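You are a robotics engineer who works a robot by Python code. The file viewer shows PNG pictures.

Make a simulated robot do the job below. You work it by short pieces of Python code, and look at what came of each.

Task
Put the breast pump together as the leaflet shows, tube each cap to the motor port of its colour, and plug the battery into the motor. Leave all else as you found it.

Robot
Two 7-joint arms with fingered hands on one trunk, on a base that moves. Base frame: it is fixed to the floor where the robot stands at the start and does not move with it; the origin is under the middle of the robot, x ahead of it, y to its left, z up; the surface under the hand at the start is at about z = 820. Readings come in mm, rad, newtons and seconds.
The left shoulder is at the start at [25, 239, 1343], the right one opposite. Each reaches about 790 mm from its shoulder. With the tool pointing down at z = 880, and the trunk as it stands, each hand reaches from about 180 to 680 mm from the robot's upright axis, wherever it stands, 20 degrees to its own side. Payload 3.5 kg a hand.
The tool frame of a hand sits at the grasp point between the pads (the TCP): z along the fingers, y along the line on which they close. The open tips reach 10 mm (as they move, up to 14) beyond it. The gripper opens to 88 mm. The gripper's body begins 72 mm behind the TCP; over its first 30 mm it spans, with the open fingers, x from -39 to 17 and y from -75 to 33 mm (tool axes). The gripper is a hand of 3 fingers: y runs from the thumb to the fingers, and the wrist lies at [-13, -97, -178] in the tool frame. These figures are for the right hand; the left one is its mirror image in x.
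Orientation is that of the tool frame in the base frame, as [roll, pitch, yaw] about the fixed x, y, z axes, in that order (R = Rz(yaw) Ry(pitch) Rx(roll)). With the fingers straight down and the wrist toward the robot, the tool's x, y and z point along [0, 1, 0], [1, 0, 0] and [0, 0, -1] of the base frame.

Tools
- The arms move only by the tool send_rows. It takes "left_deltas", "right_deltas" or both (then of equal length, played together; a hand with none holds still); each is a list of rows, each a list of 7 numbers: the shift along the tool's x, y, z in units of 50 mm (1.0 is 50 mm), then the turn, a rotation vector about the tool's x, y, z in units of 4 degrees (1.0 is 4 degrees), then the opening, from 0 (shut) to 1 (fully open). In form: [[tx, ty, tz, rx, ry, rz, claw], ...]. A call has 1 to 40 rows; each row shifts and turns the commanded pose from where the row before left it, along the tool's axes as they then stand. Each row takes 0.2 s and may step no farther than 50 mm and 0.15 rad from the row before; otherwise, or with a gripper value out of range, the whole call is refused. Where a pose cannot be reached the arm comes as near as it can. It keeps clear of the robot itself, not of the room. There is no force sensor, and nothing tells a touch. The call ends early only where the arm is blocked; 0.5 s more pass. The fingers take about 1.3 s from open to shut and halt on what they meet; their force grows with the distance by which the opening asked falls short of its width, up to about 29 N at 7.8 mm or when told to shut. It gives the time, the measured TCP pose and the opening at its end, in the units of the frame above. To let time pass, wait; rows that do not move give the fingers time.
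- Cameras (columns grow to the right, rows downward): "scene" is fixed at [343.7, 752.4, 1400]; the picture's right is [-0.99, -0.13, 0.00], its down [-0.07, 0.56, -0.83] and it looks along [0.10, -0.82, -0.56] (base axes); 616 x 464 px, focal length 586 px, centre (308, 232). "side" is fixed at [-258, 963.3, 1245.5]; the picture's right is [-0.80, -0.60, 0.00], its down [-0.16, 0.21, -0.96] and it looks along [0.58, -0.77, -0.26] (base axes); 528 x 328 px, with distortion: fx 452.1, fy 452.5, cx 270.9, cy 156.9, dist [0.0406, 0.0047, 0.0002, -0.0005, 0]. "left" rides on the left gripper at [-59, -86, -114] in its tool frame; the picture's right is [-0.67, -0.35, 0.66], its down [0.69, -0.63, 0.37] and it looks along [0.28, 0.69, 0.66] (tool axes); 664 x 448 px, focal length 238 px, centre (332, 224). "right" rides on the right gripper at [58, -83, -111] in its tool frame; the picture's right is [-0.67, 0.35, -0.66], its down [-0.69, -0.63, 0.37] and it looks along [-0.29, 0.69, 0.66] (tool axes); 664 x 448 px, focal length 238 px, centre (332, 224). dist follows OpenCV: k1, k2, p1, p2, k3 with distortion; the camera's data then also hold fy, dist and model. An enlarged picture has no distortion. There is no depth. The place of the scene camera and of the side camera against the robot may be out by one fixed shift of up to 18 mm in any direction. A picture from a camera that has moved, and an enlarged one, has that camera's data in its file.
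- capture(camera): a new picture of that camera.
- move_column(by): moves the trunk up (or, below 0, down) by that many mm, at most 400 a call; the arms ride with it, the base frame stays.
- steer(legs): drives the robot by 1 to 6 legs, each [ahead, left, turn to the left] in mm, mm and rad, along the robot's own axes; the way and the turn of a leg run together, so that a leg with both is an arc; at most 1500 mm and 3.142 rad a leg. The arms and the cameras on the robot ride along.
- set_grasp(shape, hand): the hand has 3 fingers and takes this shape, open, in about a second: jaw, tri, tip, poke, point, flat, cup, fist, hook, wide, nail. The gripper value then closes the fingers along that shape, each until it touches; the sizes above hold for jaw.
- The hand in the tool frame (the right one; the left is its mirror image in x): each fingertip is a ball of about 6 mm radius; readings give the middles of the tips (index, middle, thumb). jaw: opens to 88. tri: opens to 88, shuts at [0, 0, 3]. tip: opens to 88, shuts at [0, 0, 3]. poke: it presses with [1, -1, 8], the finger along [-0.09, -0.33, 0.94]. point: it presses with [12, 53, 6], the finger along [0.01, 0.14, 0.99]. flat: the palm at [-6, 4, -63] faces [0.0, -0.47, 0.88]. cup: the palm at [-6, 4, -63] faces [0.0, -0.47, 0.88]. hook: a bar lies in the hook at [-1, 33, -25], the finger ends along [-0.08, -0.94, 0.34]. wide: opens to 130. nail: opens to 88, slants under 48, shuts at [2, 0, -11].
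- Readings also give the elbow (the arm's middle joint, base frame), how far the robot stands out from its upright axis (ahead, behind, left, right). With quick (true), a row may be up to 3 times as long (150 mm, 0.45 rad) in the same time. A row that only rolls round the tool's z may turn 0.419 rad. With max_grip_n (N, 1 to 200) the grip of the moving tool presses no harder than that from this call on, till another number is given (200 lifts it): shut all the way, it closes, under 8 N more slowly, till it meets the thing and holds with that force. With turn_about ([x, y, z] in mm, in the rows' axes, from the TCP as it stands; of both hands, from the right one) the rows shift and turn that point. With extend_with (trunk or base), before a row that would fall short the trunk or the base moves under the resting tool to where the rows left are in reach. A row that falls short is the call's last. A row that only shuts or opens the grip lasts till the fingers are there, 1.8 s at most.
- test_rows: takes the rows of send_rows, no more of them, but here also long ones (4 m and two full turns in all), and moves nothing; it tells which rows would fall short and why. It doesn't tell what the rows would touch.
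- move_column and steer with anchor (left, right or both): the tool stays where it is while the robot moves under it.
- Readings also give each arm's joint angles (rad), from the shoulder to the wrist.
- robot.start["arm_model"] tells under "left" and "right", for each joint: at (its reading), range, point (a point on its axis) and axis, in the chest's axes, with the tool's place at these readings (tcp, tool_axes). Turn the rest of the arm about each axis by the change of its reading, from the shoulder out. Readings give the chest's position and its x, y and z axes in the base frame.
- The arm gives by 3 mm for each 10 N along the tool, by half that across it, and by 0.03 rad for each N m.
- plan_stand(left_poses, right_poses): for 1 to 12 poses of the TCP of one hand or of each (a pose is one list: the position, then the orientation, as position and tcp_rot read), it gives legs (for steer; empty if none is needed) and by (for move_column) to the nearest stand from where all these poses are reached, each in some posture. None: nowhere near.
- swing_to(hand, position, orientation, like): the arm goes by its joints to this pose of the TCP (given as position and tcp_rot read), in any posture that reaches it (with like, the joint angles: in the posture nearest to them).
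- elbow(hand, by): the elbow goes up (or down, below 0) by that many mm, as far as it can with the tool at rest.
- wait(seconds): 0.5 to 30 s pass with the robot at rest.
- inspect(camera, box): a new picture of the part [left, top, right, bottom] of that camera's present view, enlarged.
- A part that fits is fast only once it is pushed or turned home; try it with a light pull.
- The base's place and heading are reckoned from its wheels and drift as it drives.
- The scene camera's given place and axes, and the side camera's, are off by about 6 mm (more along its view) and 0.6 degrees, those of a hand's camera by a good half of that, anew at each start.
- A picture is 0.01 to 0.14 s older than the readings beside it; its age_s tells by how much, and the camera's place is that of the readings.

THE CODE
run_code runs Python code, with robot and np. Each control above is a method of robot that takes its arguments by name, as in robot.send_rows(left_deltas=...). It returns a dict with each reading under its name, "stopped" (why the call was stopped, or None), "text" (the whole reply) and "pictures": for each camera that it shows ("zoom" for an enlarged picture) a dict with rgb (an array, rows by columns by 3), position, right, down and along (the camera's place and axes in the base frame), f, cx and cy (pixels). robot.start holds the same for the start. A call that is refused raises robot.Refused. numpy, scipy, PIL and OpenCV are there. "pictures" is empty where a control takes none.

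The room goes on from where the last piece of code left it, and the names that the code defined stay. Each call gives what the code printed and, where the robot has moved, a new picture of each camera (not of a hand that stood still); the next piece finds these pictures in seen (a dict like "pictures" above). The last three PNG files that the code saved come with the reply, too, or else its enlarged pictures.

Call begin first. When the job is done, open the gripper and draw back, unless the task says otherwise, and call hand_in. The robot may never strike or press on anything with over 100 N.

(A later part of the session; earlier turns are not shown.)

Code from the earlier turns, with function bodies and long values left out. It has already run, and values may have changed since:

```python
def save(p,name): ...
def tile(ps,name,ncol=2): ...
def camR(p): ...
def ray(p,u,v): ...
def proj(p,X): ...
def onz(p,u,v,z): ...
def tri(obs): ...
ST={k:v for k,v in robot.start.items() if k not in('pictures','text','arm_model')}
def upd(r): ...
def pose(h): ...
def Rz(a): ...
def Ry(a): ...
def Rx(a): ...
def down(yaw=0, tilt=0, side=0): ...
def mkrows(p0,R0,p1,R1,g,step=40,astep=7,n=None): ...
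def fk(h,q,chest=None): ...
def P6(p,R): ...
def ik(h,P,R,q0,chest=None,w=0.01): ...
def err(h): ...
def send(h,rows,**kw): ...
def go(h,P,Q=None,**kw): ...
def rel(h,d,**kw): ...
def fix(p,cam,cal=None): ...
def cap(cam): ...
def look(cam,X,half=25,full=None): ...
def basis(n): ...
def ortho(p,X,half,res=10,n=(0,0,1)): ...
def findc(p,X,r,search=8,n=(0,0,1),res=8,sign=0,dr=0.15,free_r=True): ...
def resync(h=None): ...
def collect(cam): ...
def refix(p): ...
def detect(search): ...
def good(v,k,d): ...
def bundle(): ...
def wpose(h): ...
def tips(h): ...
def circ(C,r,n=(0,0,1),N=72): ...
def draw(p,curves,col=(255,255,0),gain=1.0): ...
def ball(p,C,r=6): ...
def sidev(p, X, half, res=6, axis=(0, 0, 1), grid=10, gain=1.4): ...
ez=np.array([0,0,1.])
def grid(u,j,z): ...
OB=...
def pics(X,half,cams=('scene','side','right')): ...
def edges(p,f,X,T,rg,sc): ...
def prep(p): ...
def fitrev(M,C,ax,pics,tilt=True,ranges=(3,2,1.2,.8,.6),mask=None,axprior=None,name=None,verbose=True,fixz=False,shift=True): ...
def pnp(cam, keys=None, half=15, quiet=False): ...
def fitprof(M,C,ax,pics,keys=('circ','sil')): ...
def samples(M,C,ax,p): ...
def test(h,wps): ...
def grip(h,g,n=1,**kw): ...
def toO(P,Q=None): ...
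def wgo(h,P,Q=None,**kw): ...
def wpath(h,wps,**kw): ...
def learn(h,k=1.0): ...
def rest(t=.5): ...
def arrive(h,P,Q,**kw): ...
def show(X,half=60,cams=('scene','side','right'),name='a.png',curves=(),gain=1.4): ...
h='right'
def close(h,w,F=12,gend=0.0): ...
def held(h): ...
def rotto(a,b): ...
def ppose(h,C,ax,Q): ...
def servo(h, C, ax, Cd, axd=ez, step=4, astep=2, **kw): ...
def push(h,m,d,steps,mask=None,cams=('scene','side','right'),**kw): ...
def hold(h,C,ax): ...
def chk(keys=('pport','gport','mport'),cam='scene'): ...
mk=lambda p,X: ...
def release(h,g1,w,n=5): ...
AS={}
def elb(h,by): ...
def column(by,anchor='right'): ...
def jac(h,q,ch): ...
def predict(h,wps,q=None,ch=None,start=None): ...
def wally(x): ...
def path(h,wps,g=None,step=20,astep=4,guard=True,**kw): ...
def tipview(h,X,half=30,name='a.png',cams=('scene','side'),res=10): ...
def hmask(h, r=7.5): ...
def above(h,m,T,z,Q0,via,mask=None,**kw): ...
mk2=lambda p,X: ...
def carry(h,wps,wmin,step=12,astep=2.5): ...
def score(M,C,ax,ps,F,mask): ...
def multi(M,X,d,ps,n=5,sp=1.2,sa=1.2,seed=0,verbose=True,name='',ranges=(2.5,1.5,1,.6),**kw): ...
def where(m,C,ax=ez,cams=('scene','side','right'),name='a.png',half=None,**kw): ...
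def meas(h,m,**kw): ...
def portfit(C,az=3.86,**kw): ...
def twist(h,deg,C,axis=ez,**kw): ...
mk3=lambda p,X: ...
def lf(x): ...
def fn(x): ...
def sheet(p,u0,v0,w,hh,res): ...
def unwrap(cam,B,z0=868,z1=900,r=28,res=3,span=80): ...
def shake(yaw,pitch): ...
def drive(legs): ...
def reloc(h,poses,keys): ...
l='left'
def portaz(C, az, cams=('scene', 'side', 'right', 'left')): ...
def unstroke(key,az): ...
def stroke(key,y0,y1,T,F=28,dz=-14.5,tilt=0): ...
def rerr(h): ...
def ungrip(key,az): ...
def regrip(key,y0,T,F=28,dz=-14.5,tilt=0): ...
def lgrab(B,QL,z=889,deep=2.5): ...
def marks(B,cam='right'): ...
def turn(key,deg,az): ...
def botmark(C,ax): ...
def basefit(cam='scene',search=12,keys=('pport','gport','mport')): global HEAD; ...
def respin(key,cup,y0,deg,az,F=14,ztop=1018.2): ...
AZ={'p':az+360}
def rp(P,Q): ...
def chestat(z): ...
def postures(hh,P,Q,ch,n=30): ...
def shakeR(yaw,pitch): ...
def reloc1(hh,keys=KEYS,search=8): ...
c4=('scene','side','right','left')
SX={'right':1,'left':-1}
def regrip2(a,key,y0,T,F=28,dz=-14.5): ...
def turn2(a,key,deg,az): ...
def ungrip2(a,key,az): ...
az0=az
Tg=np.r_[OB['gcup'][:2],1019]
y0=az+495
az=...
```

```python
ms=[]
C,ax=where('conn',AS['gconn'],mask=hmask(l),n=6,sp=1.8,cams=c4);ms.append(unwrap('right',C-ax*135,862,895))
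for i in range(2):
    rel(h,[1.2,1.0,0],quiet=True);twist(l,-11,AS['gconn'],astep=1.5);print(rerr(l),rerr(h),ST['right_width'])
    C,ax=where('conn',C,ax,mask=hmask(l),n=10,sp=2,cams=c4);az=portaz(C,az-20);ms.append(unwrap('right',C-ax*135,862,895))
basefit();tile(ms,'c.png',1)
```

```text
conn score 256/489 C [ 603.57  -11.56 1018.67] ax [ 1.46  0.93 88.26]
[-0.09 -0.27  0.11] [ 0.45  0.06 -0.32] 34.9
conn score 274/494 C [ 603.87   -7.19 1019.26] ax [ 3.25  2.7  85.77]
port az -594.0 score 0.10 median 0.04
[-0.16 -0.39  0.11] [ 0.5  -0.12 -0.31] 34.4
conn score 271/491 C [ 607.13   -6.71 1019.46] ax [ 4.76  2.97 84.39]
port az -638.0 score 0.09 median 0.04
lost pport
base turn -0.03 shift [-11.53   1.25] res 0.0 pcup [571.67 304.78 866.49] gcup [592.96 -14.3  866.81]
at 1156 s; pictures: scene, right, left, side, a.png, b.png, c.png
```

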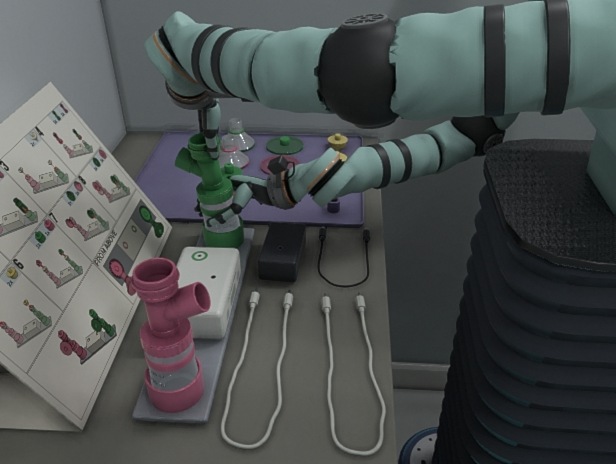

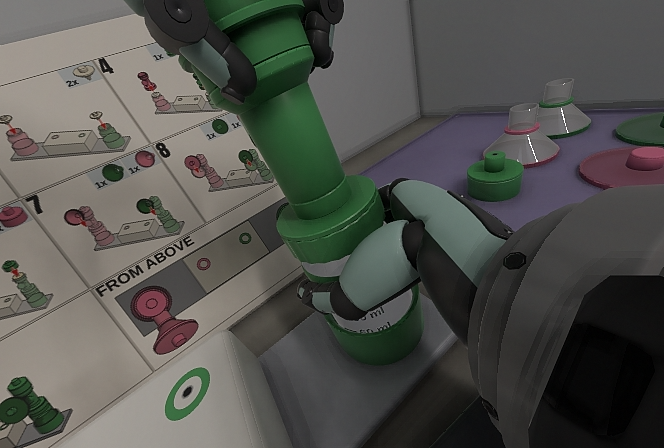

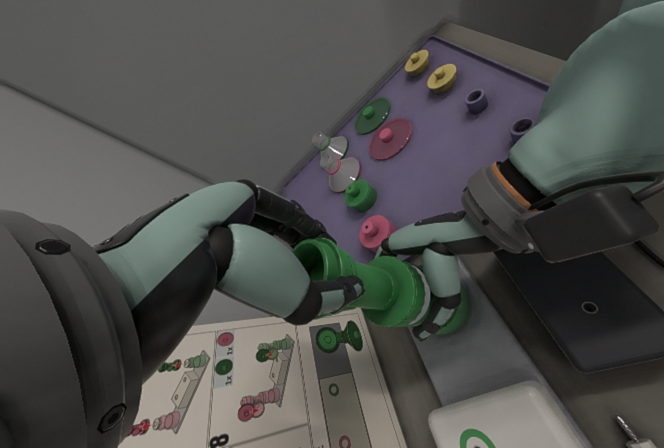

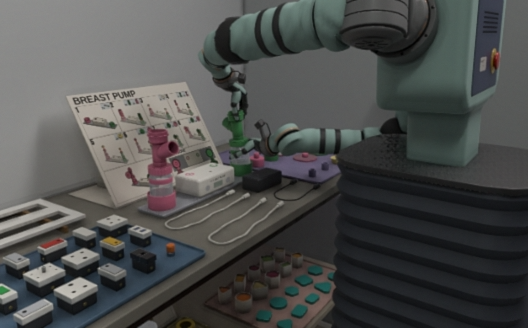

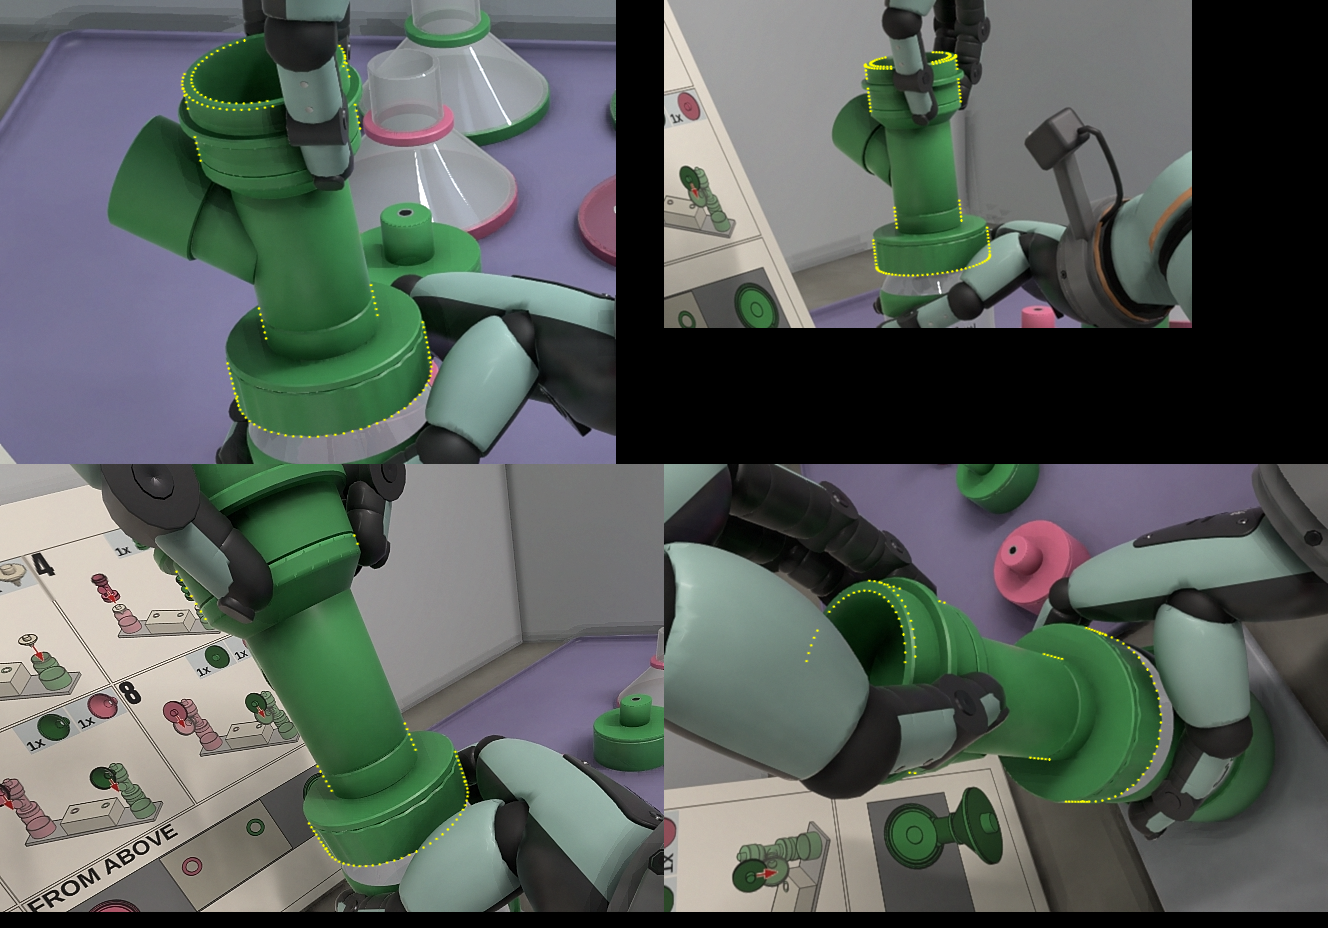

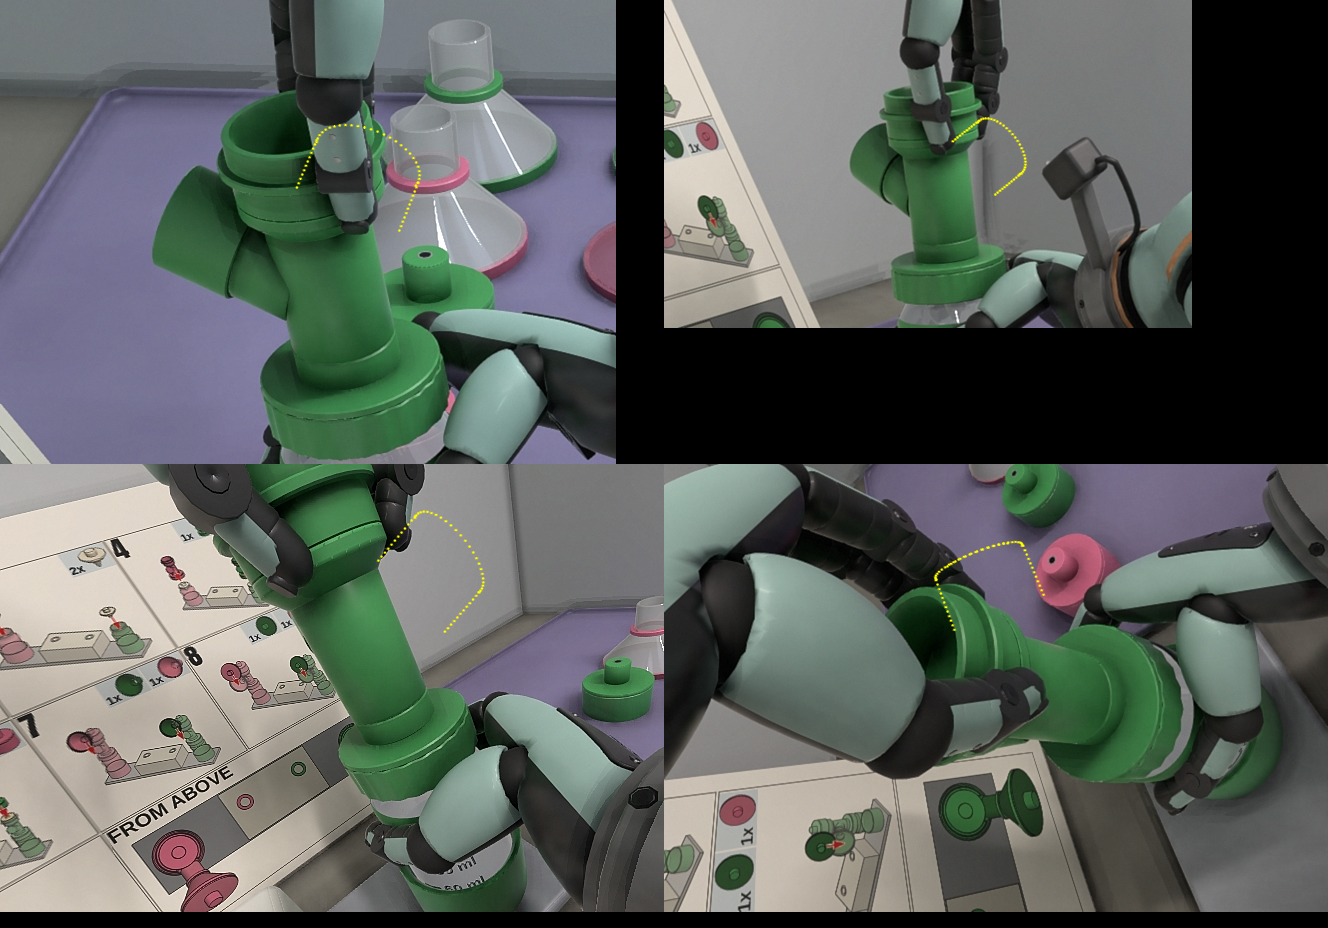

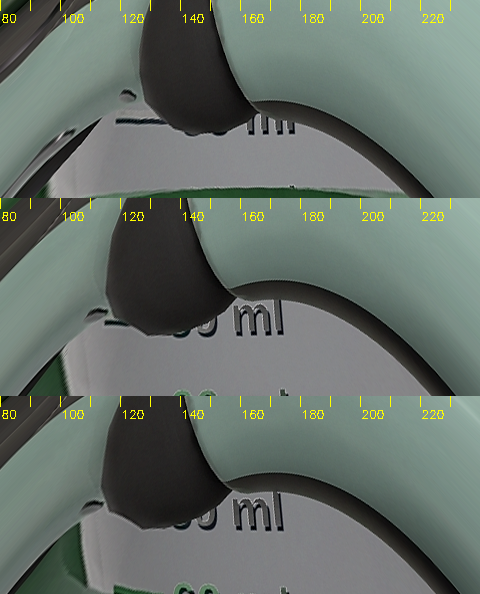

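```python
servo(l,C,ax,np.r_[C[:2]-[4,3],C[2]],ax);
release(l,.72,42,6);rel(l,[0,0,30],step=5,quiet=True);rest()
C,ax=where('conn',C-[3,2,0],ax,cams=c4,n=16,sp=3,sa=2,ranges=(4,2.5,1.5,1,.6))
servo(h,C,ax,np.r_[OB['gcup'][:2],1018.3],step=2,astep=1)
release(h,1.0,52,8);rest()
C,ax=where('conn',np.r_[OB['gcup'][:2],1018],cams=c4,n=16,sp=2.5,sa=1.5,ranges=(4,2.5,1.5,1,.6));az=portaz(C,-560);AS['gconn']=C.copy()
basefit()
```

```text
left open 61.7
conn score 333/651 C [ 605.21   -9.84 1019.2 ] ax [ 4.04  2.16 85.42]
right open 82.5
conn score 358/652 C [ 592.2   -15.46 1018.33] ax [-0.12  0.08 89.85]
port az -549.0 score 0.39 median 0.07
lost pport
base turn -0.10 shift [-11.5    1.24] res 0.01 pcup [571.92 304.78 866.49] gcup [592.83 -14.33 866.81]
at 1174 s; pictures: scene, right, left, side, a.png, b.png
```

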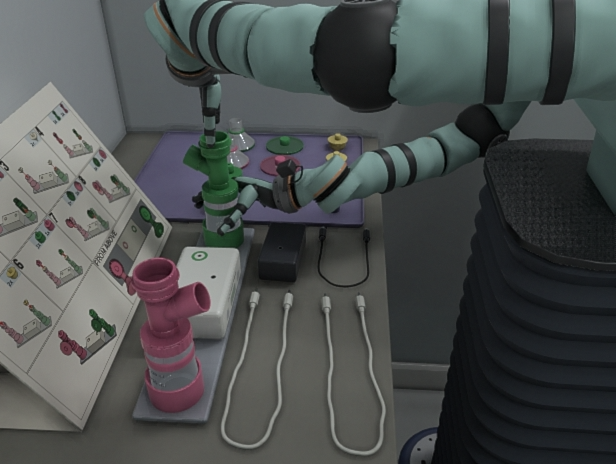

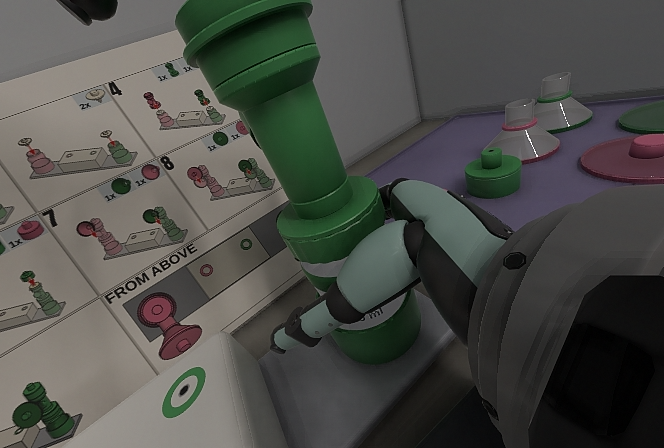

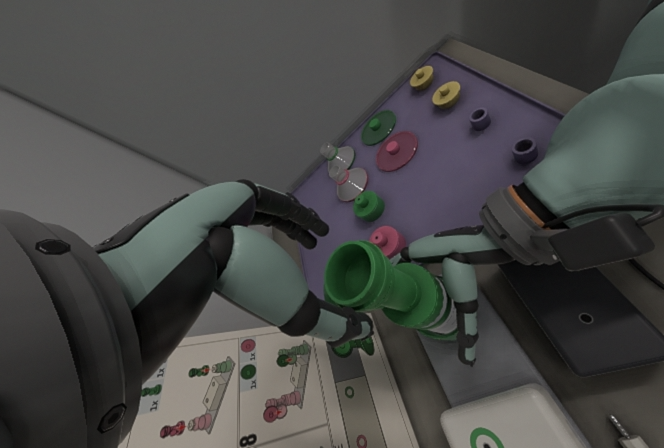

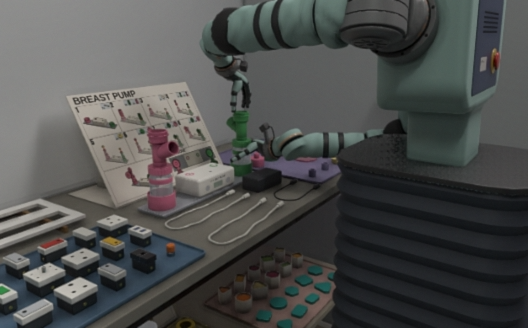

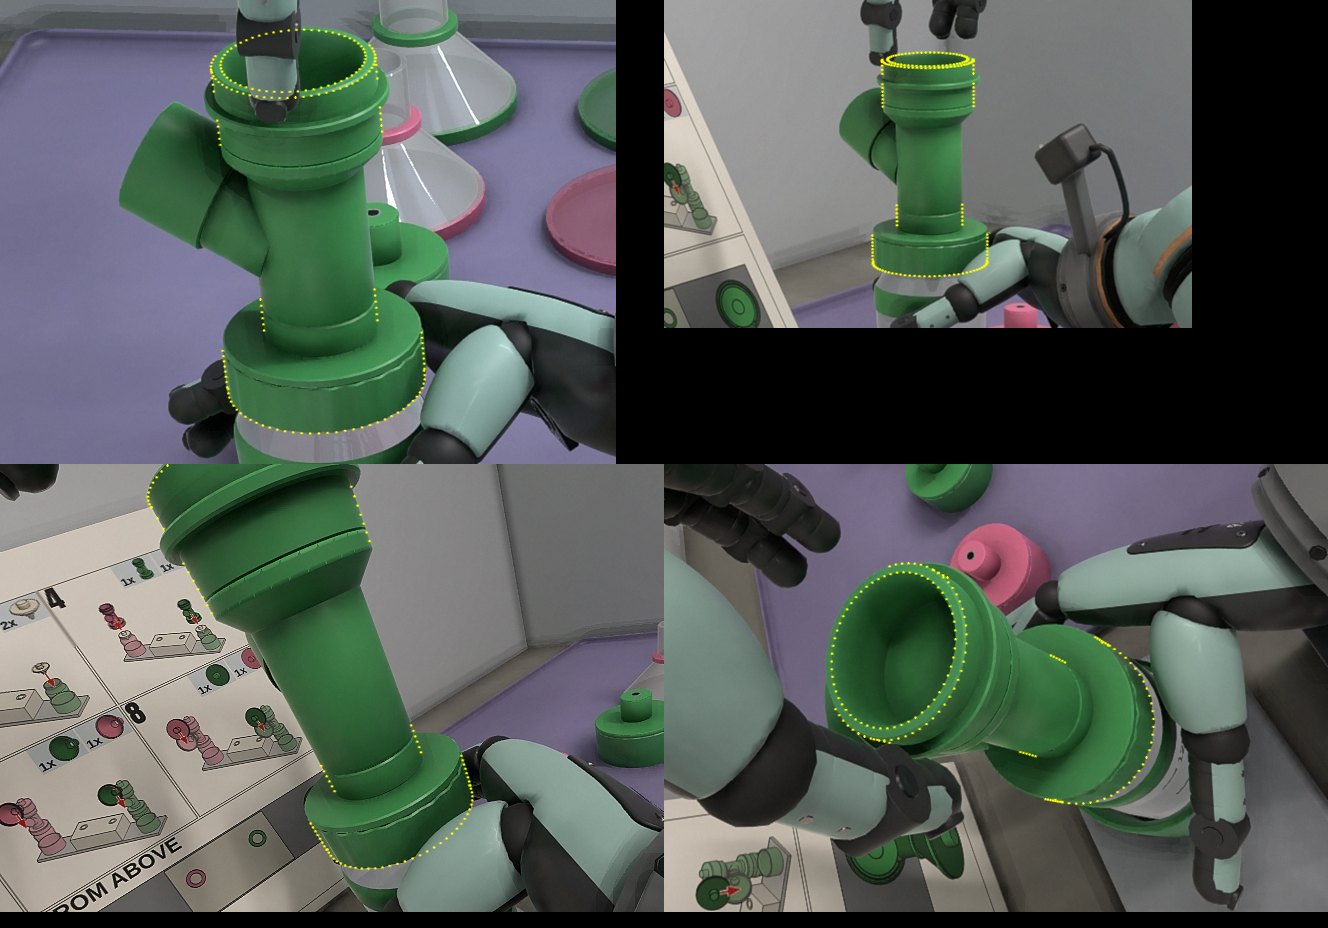

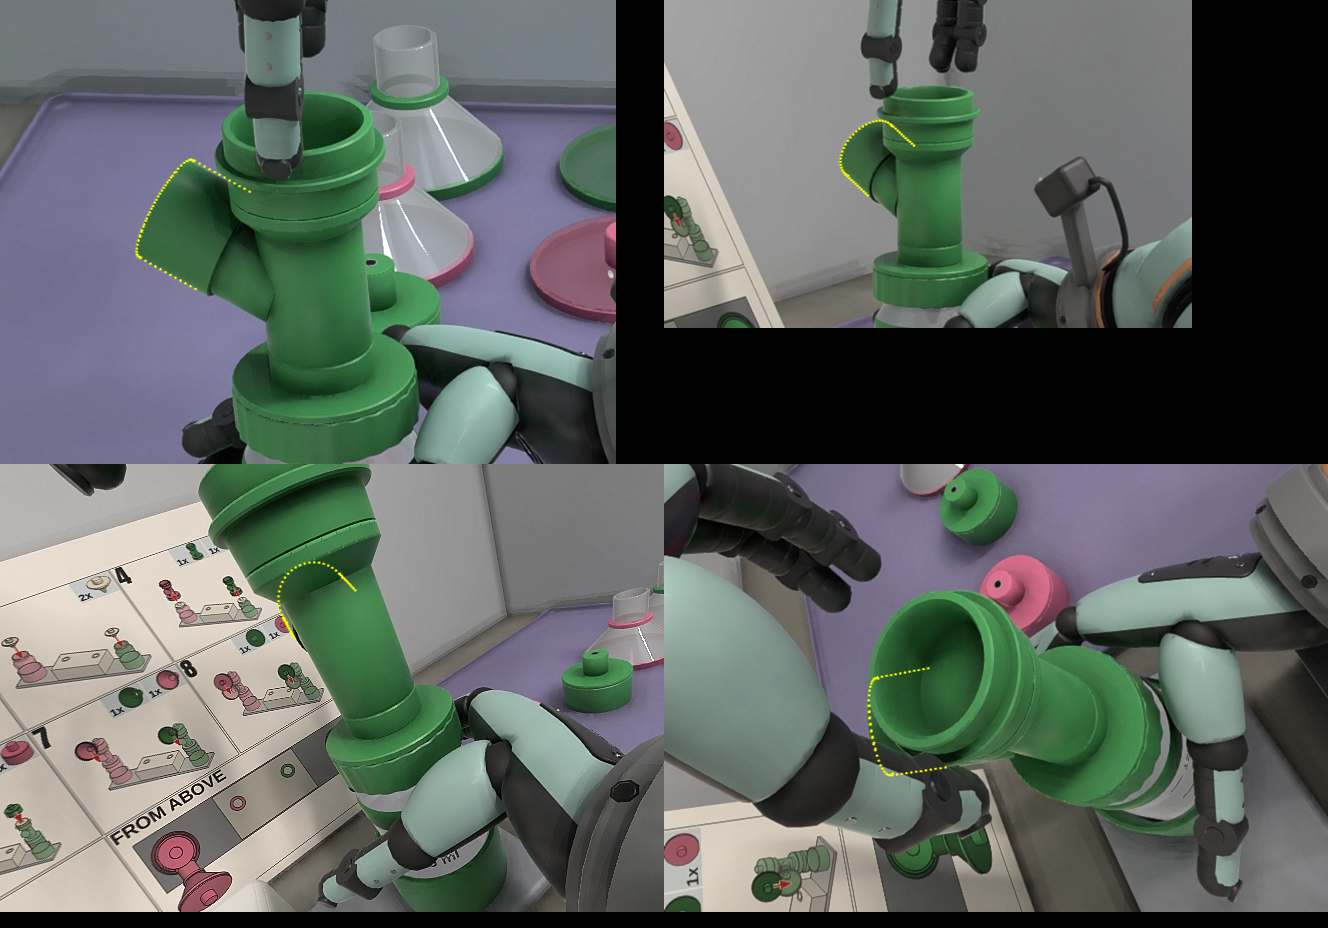

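```python
B=C.copy();QR=shakeR(38,25);PR=np.r_[B[:2],890]+QR[:,2]*0.5-QR[:,1]*2.5
arrive(h,PR,QR,step=3,astep=1.5);close(h,56,28);rest()
C,ax=where('conn',C,cams=c4,n=16,sp=3,sa=2,ranges=(4,2.5,1.5,1,.6))
Tg=np.r_[OB['gcup'][:2]+[.8,.6],1018.0];servo(h,C,ax,Tg);learn(h)
AS['gconn'],ax=where('conn',Tg,cams=c4,n=12,sp=2,sa=1.5,ranges=(4,2.5,1.5,1,.6))
regrip2(l,'gconn',-55,Tg)
C,ax=where('conn',AS['gconn'],mask=hmask(l),n=6,sp=1.8,cams=c4);az=portaz(C,-560);ms=[unwrap('left',C-ax*135,862,905),unwrap('right',C-ax*135,862,905)]
for i in range(2):
    twist(l,-11,AS['gconn'],astep=1.5);print(rerr(l),rerr(h),ST['right_width'],ST['left_width'])
    C,ax=where('conn',C,ax,mask=hmask(l),n=10,sp=2,cams=c4);az=portaz(C,-570);ms+=[unwrap('left',C-ax*135,862,905),unwrap('right',C-ax*135,862,905)]
basefit();tile(ms,'c.png',2)
```

```text
right arrived [590.51 -14.96 889.1 ] off [-0.51 -1.75 -0.69] [ 0.09 -0.26  0.08] elb [159.6, -195.0, 969.9]
right closed 42.7 [[5.2, 29.8, 3.0], [-10.0, 32.2, 2.9], [0.7, -28.5, 3.3]]
conn score 379/651 C [ 591.85  -17.04 1018.42] ax [-0.05 -0.45 89.54]
conn score 346/653 C [ 593.27  -14.12 1018.3 ] ax [-0.07  0.08 89.9 ]
left arrived [ 591.61  -14.66 1029.9 ] off [-0.02 -0.61  0.1 ] [-0.07 -0.26  0.06] elb [360.4, 281.6, 1282.6]
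left closed 33.5 [[-4.9, 25.8, 2.8], [10.2, 25.3, 3.5], [-0.1, -24.2, 2.4]]
conn score 295/499 C [ 593.6   -16.56 1018.58] ax [-0.09 -0.83 89.17]
conn score 293/500 C [ 594.05  -13.62 1018.25] ax [ 0.21  0.01 89.79]
port az -546.0 score 0.37 median 0.06
[ 0.02 -0.24  0.53] [ 0.32  0.26 -0.66] 40.9 33.1
conn score 296/511 C [ 592.57  -13.27 1018.37] ax [ 0.    0.23 89.77]
port az -550.0 score 0.38 median 0.05
[-0.01 -0.27  1.44] [ 0.1   0.15 -1.41] 40.9 33.6
conn score 302/499 C [ 595.11  -14.07 1018.65] ax [ 1.02  0.06 88.98]
port az -556.0 score 0.13 median 0.04
lost pport
base turn -0.10 shift [-11.51   1.24] res 0.01 pcup [571.94 304.79 866.49] gcup [592.8  -14.32 866.81]
at 1198 s; pictures: scene, right, left, side, a.png, b.png, c.png
```

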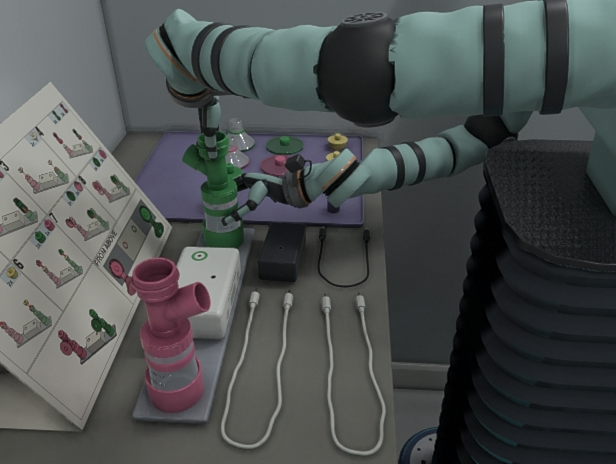

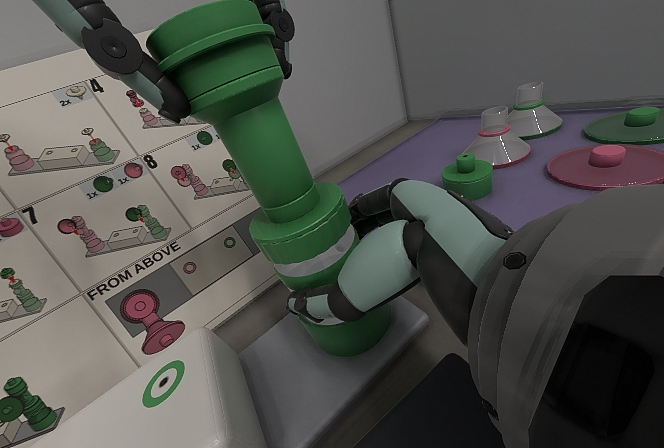

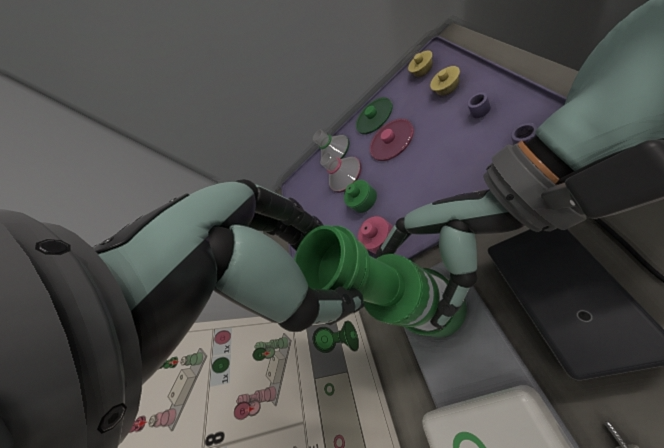

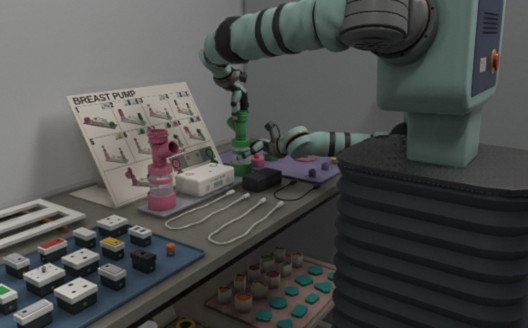

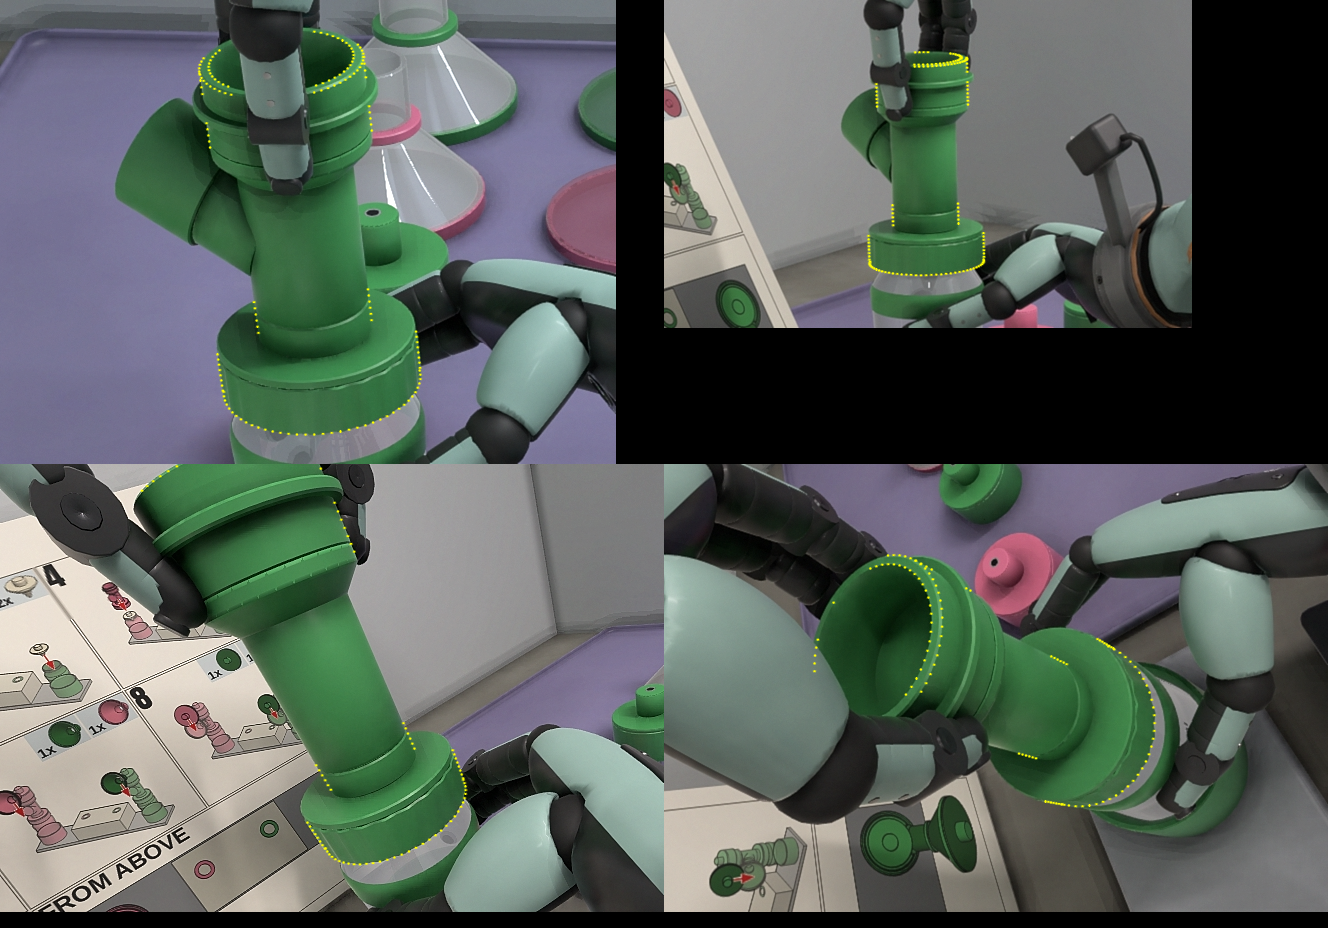

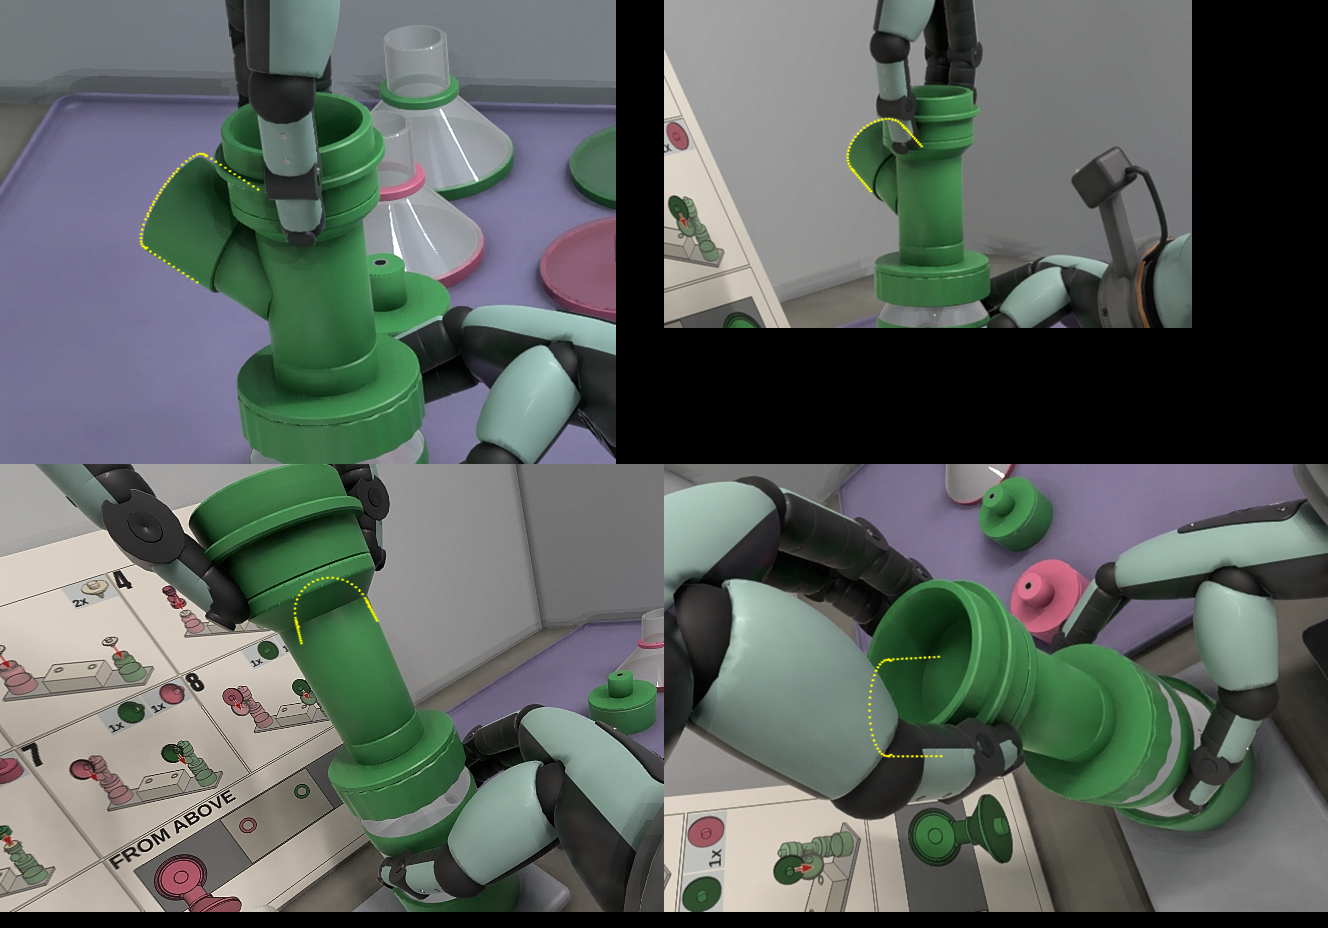

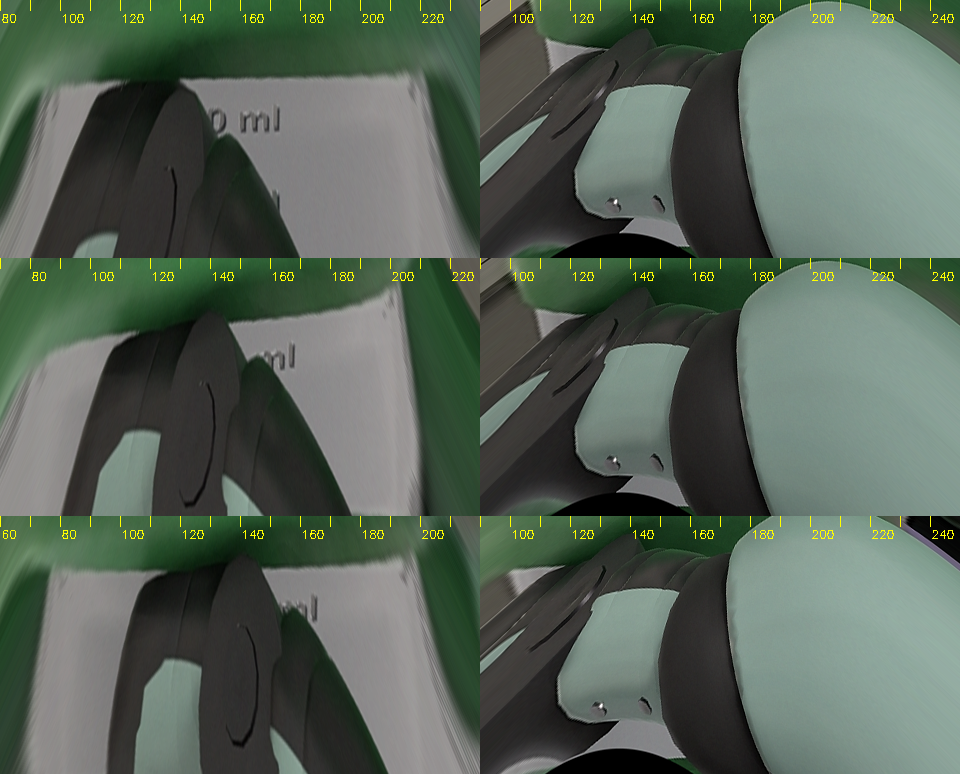

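```python
twist(l,8,AS['gconn'],astep=2)
release(h,1.0,52,8);rel(h,-QR[:,2]*75+[0,0,8],step=6,quiet=True);rel(h,-QR[:,2]*20+[0,-40,15],step=10,quiet=True);rest()
C,ax=where('conn',C,mask=hmask(l),n=10,sp=2,cams=c4);hold(l,C,ax)
T=np.r_[OB['gcup'][:2],1019.3];servo(l,C,ax,T)
twist(l,80,T,astep=3)
C,ax=meas(l,'conn',mask=hmask(l),n=10,sp=2,cams=c4);servo(l,C,ax,T-[0,0,1.4]);AS['gconn']=T-[0,0,.5]
az=ungrip2(l,'gconn',-556+85+360)
```

```text
right open 83.2
conn score 334/550 C [ 593.62  -13.37 1018.38] ax [ 0.19  0.11 89.78]
conn score 314/508 C [ 592.1   -15.86 1019.91] ax [ 0.09 -0.18 89.8 ]
left open 60.6
conn score 420/715 C [ 591.66  -14.92 1018.  ] ax [ 0.01 -0.02 89.98]
port az -117.0 score 0.45 median 0.10
at 1221 s; pictures: scene, right, left, side, a.png, b.png
```

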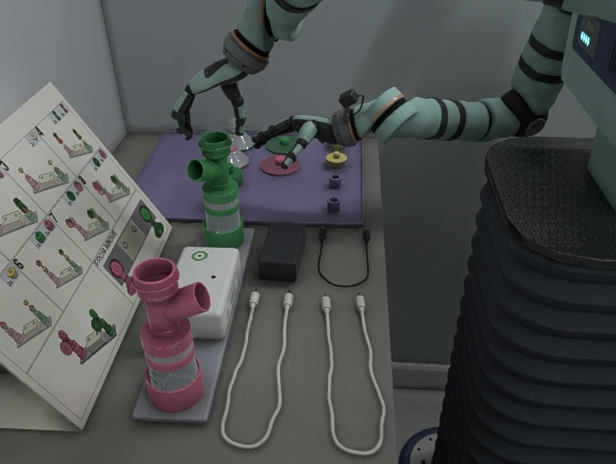

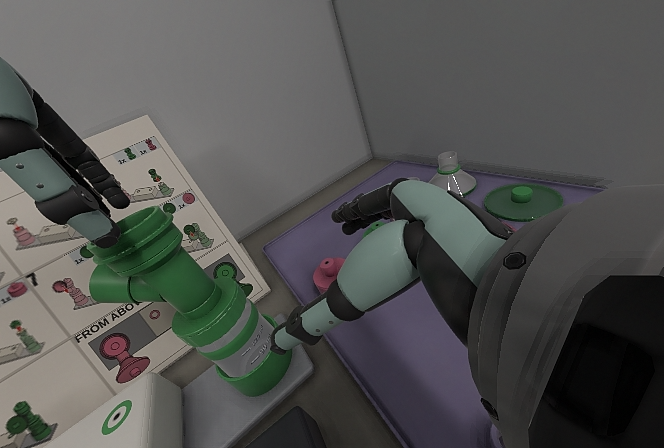

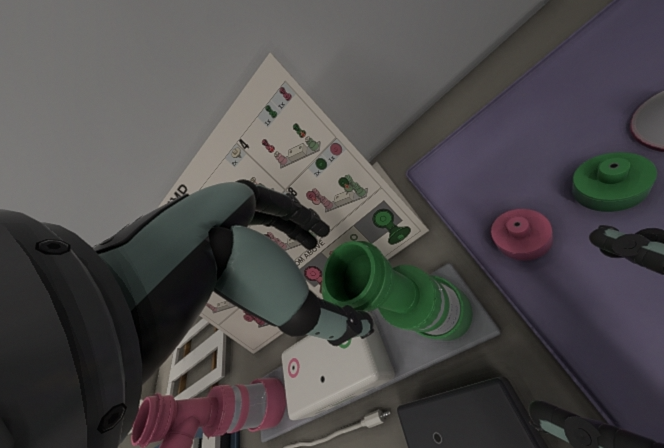

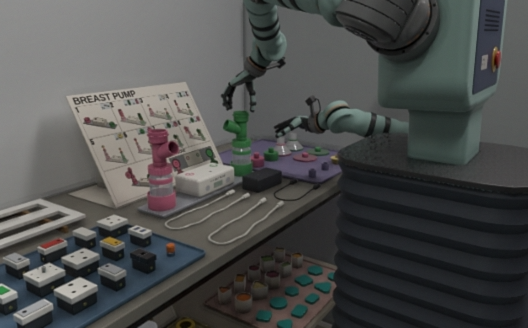

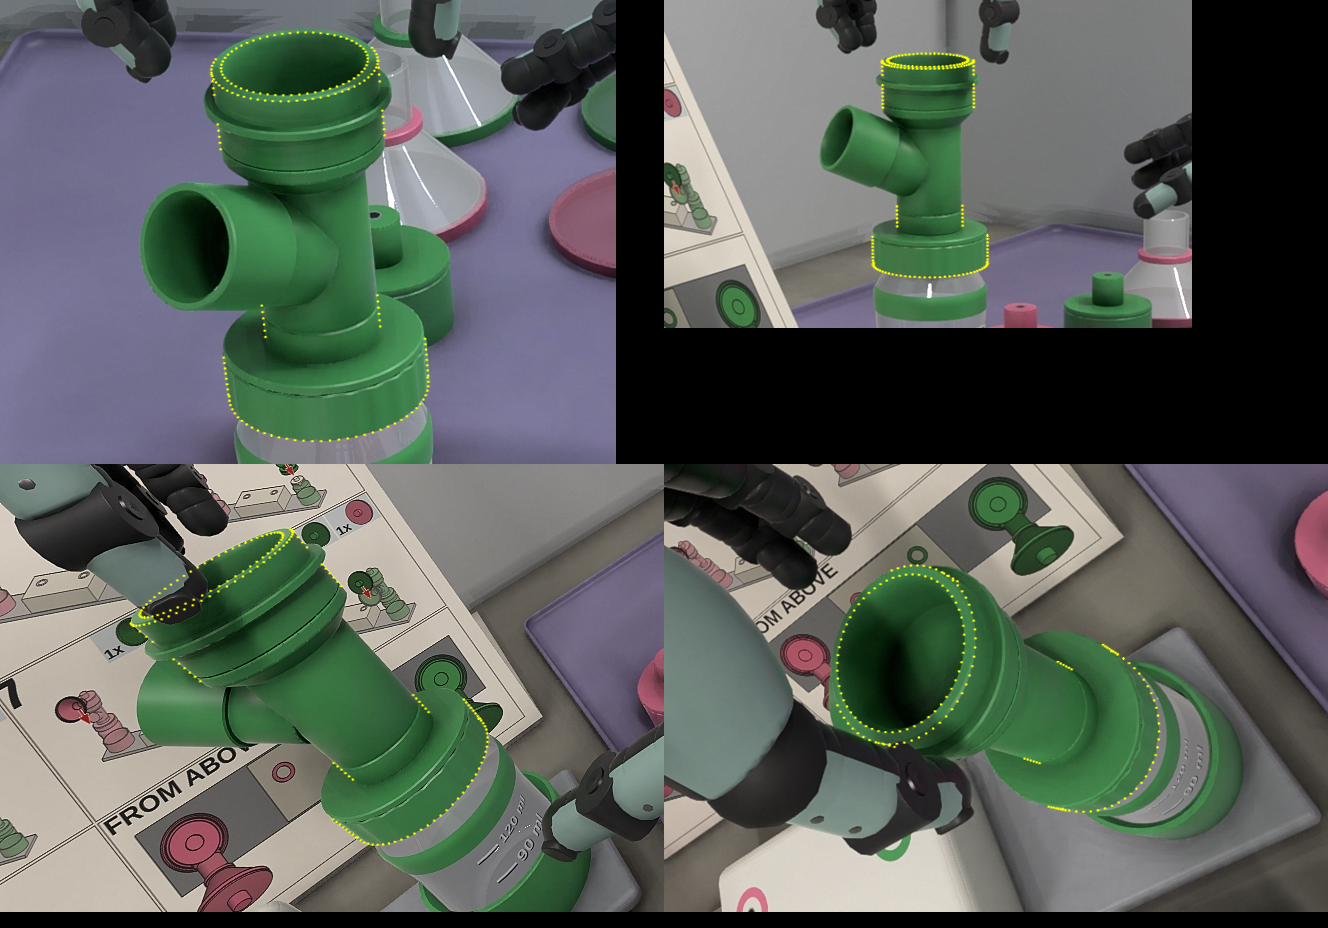

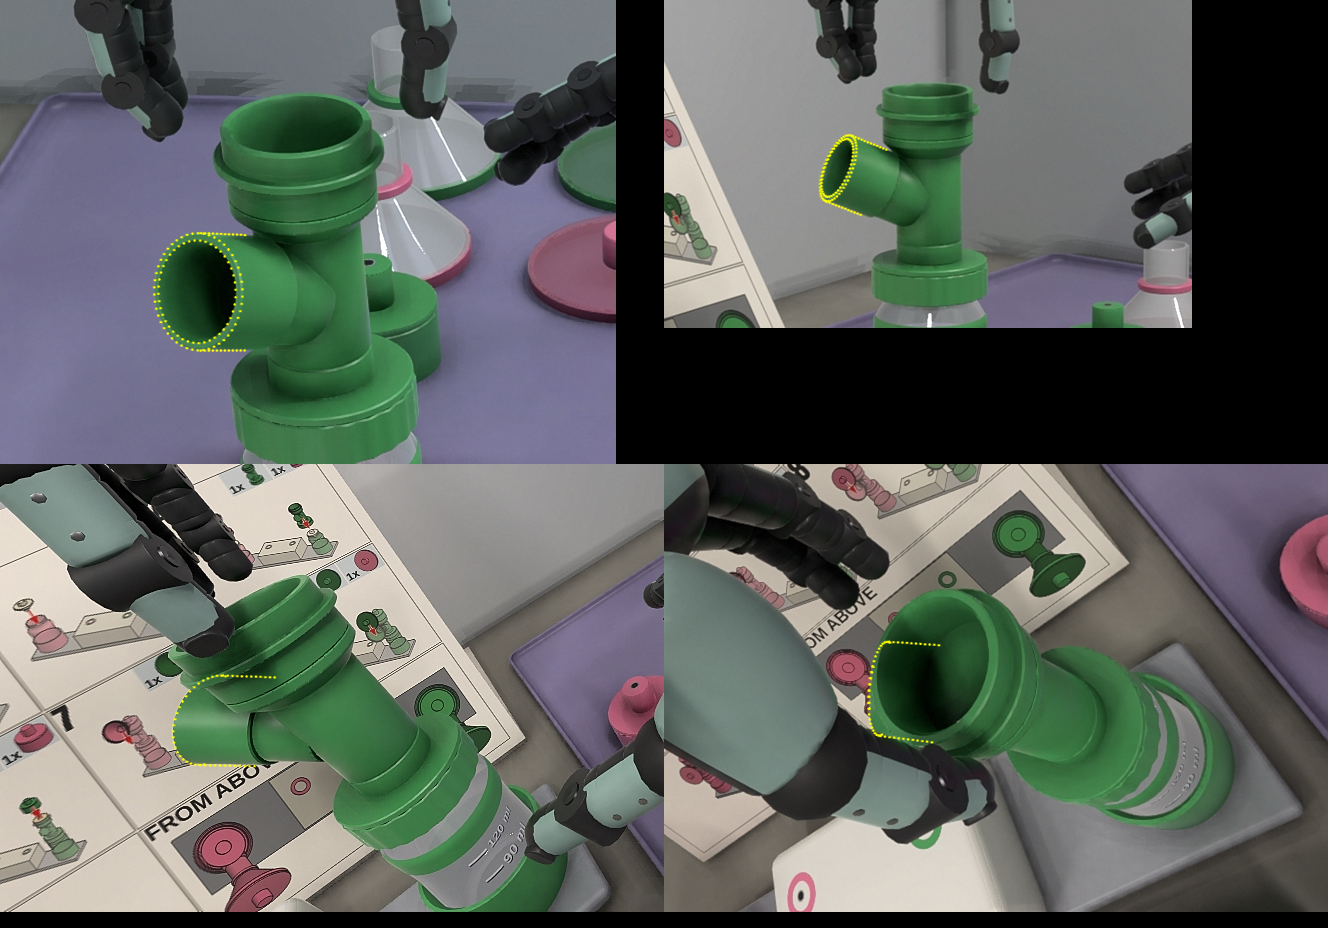

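```python
def respin2(a,key,cup,y0,deg,az,F=14,ztop=1018.0):
    C=AS[key].copy();Q=down(y0,0);Pg=C+[0,0,-14.5]+Q[:,0]*1.3*SX[a]-Q[:,1]*1.0
    arrive(a,Pg+[0,0,27],Q,step=10,astep=5);wgo(a,Pg,Q,step=5,quiet=True);rest()
    close(a,45,F);rest();hold(a,C,ez)
    C,ax=meas(a,'conn',mask=hmask(a),n=12,sp=2.2,sa=1.5,ranges=(4,2.5,1.5,1,.6),cams=c4)
    T=np.r_[OB[cup][:2],ztop+1.0];servo(a,C,ax,T)
    twist(a,deg,T,astep=3)
    C,ax=meas(a,'conn',mask=hmask(a),n=8,sp=1.8,cams=c4)
    servo(a,C,ax,T-[0,0,1.4]);AS[key]=T-[0,0,.5]
    return ungrip2(a,key,az+deg)
print(ST['left_elbow'])
az=respin2(l,'gconn','gcup',-80,85,az)
az=respin2(l,'gconn','gcup',az-38,3.8-az,az);AZ['g']=az
basefit()
```

```text
[338.3, 194.3, 1344.9]
left arrived [ 589.21  -14.36 1028.6 ] off [-1.  -0.2 -1.9] [-0.04  0.11  0.2 ] elb [354.7, 256.7, 1239.5]
left closed 36.8 [[-5.2, 25.3, 4.0], [8.6, 25.2, 3.2], [0.3, -24.7, 1.8]]
conn score 335/551 C [ 592.04  -17.13 1018.63] ax [-0.17 -1.   88.99]
conn score 332/518 C [ 592.75  -15.65 1018.77] ax [ 0.24  0.16 89.71]
left open 62.4
conn score 404/713 C [ 594.18  -14.24 1018.19] ax [-0.05  0.1  89.89]
port az -33.0 score 0.41 median 0.09
left arrived [ 592.01  -13.06 1029.  ] off [-0.62  0.65 -1.69] [0.1  0.34 0.13] elb [361.0, 273.6, 1247.9]
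left closed 38.0 [[-5.1, 26.2, 3.1], [9.1, 25.7, 2.9], [0.1, -23.7, 2.6]]
conn score 312/543 C [ 595.5   -16.07 1018.51] ax [ 0.58 -0.75 89.05]
conn score 292/540 C [ 591.65  -13.95 1019.11] ax [-0.17 -0.03 89.83]
left open 61.8
conn score 368/714 C [ 592.46  -13.41 1018.19] ax [-0.01  0.23 89.77]
port az 3.799999999999997 score 0.43 median 0.12
lost pport
base turn -0.08 shift [-11.52   1.24] res 0.01 pcup [571.86 304.78 866.49] gcup [592.84 -14.32 866.81]
at 1266 s; pictures: scene, left, side, a.png, b.png
```

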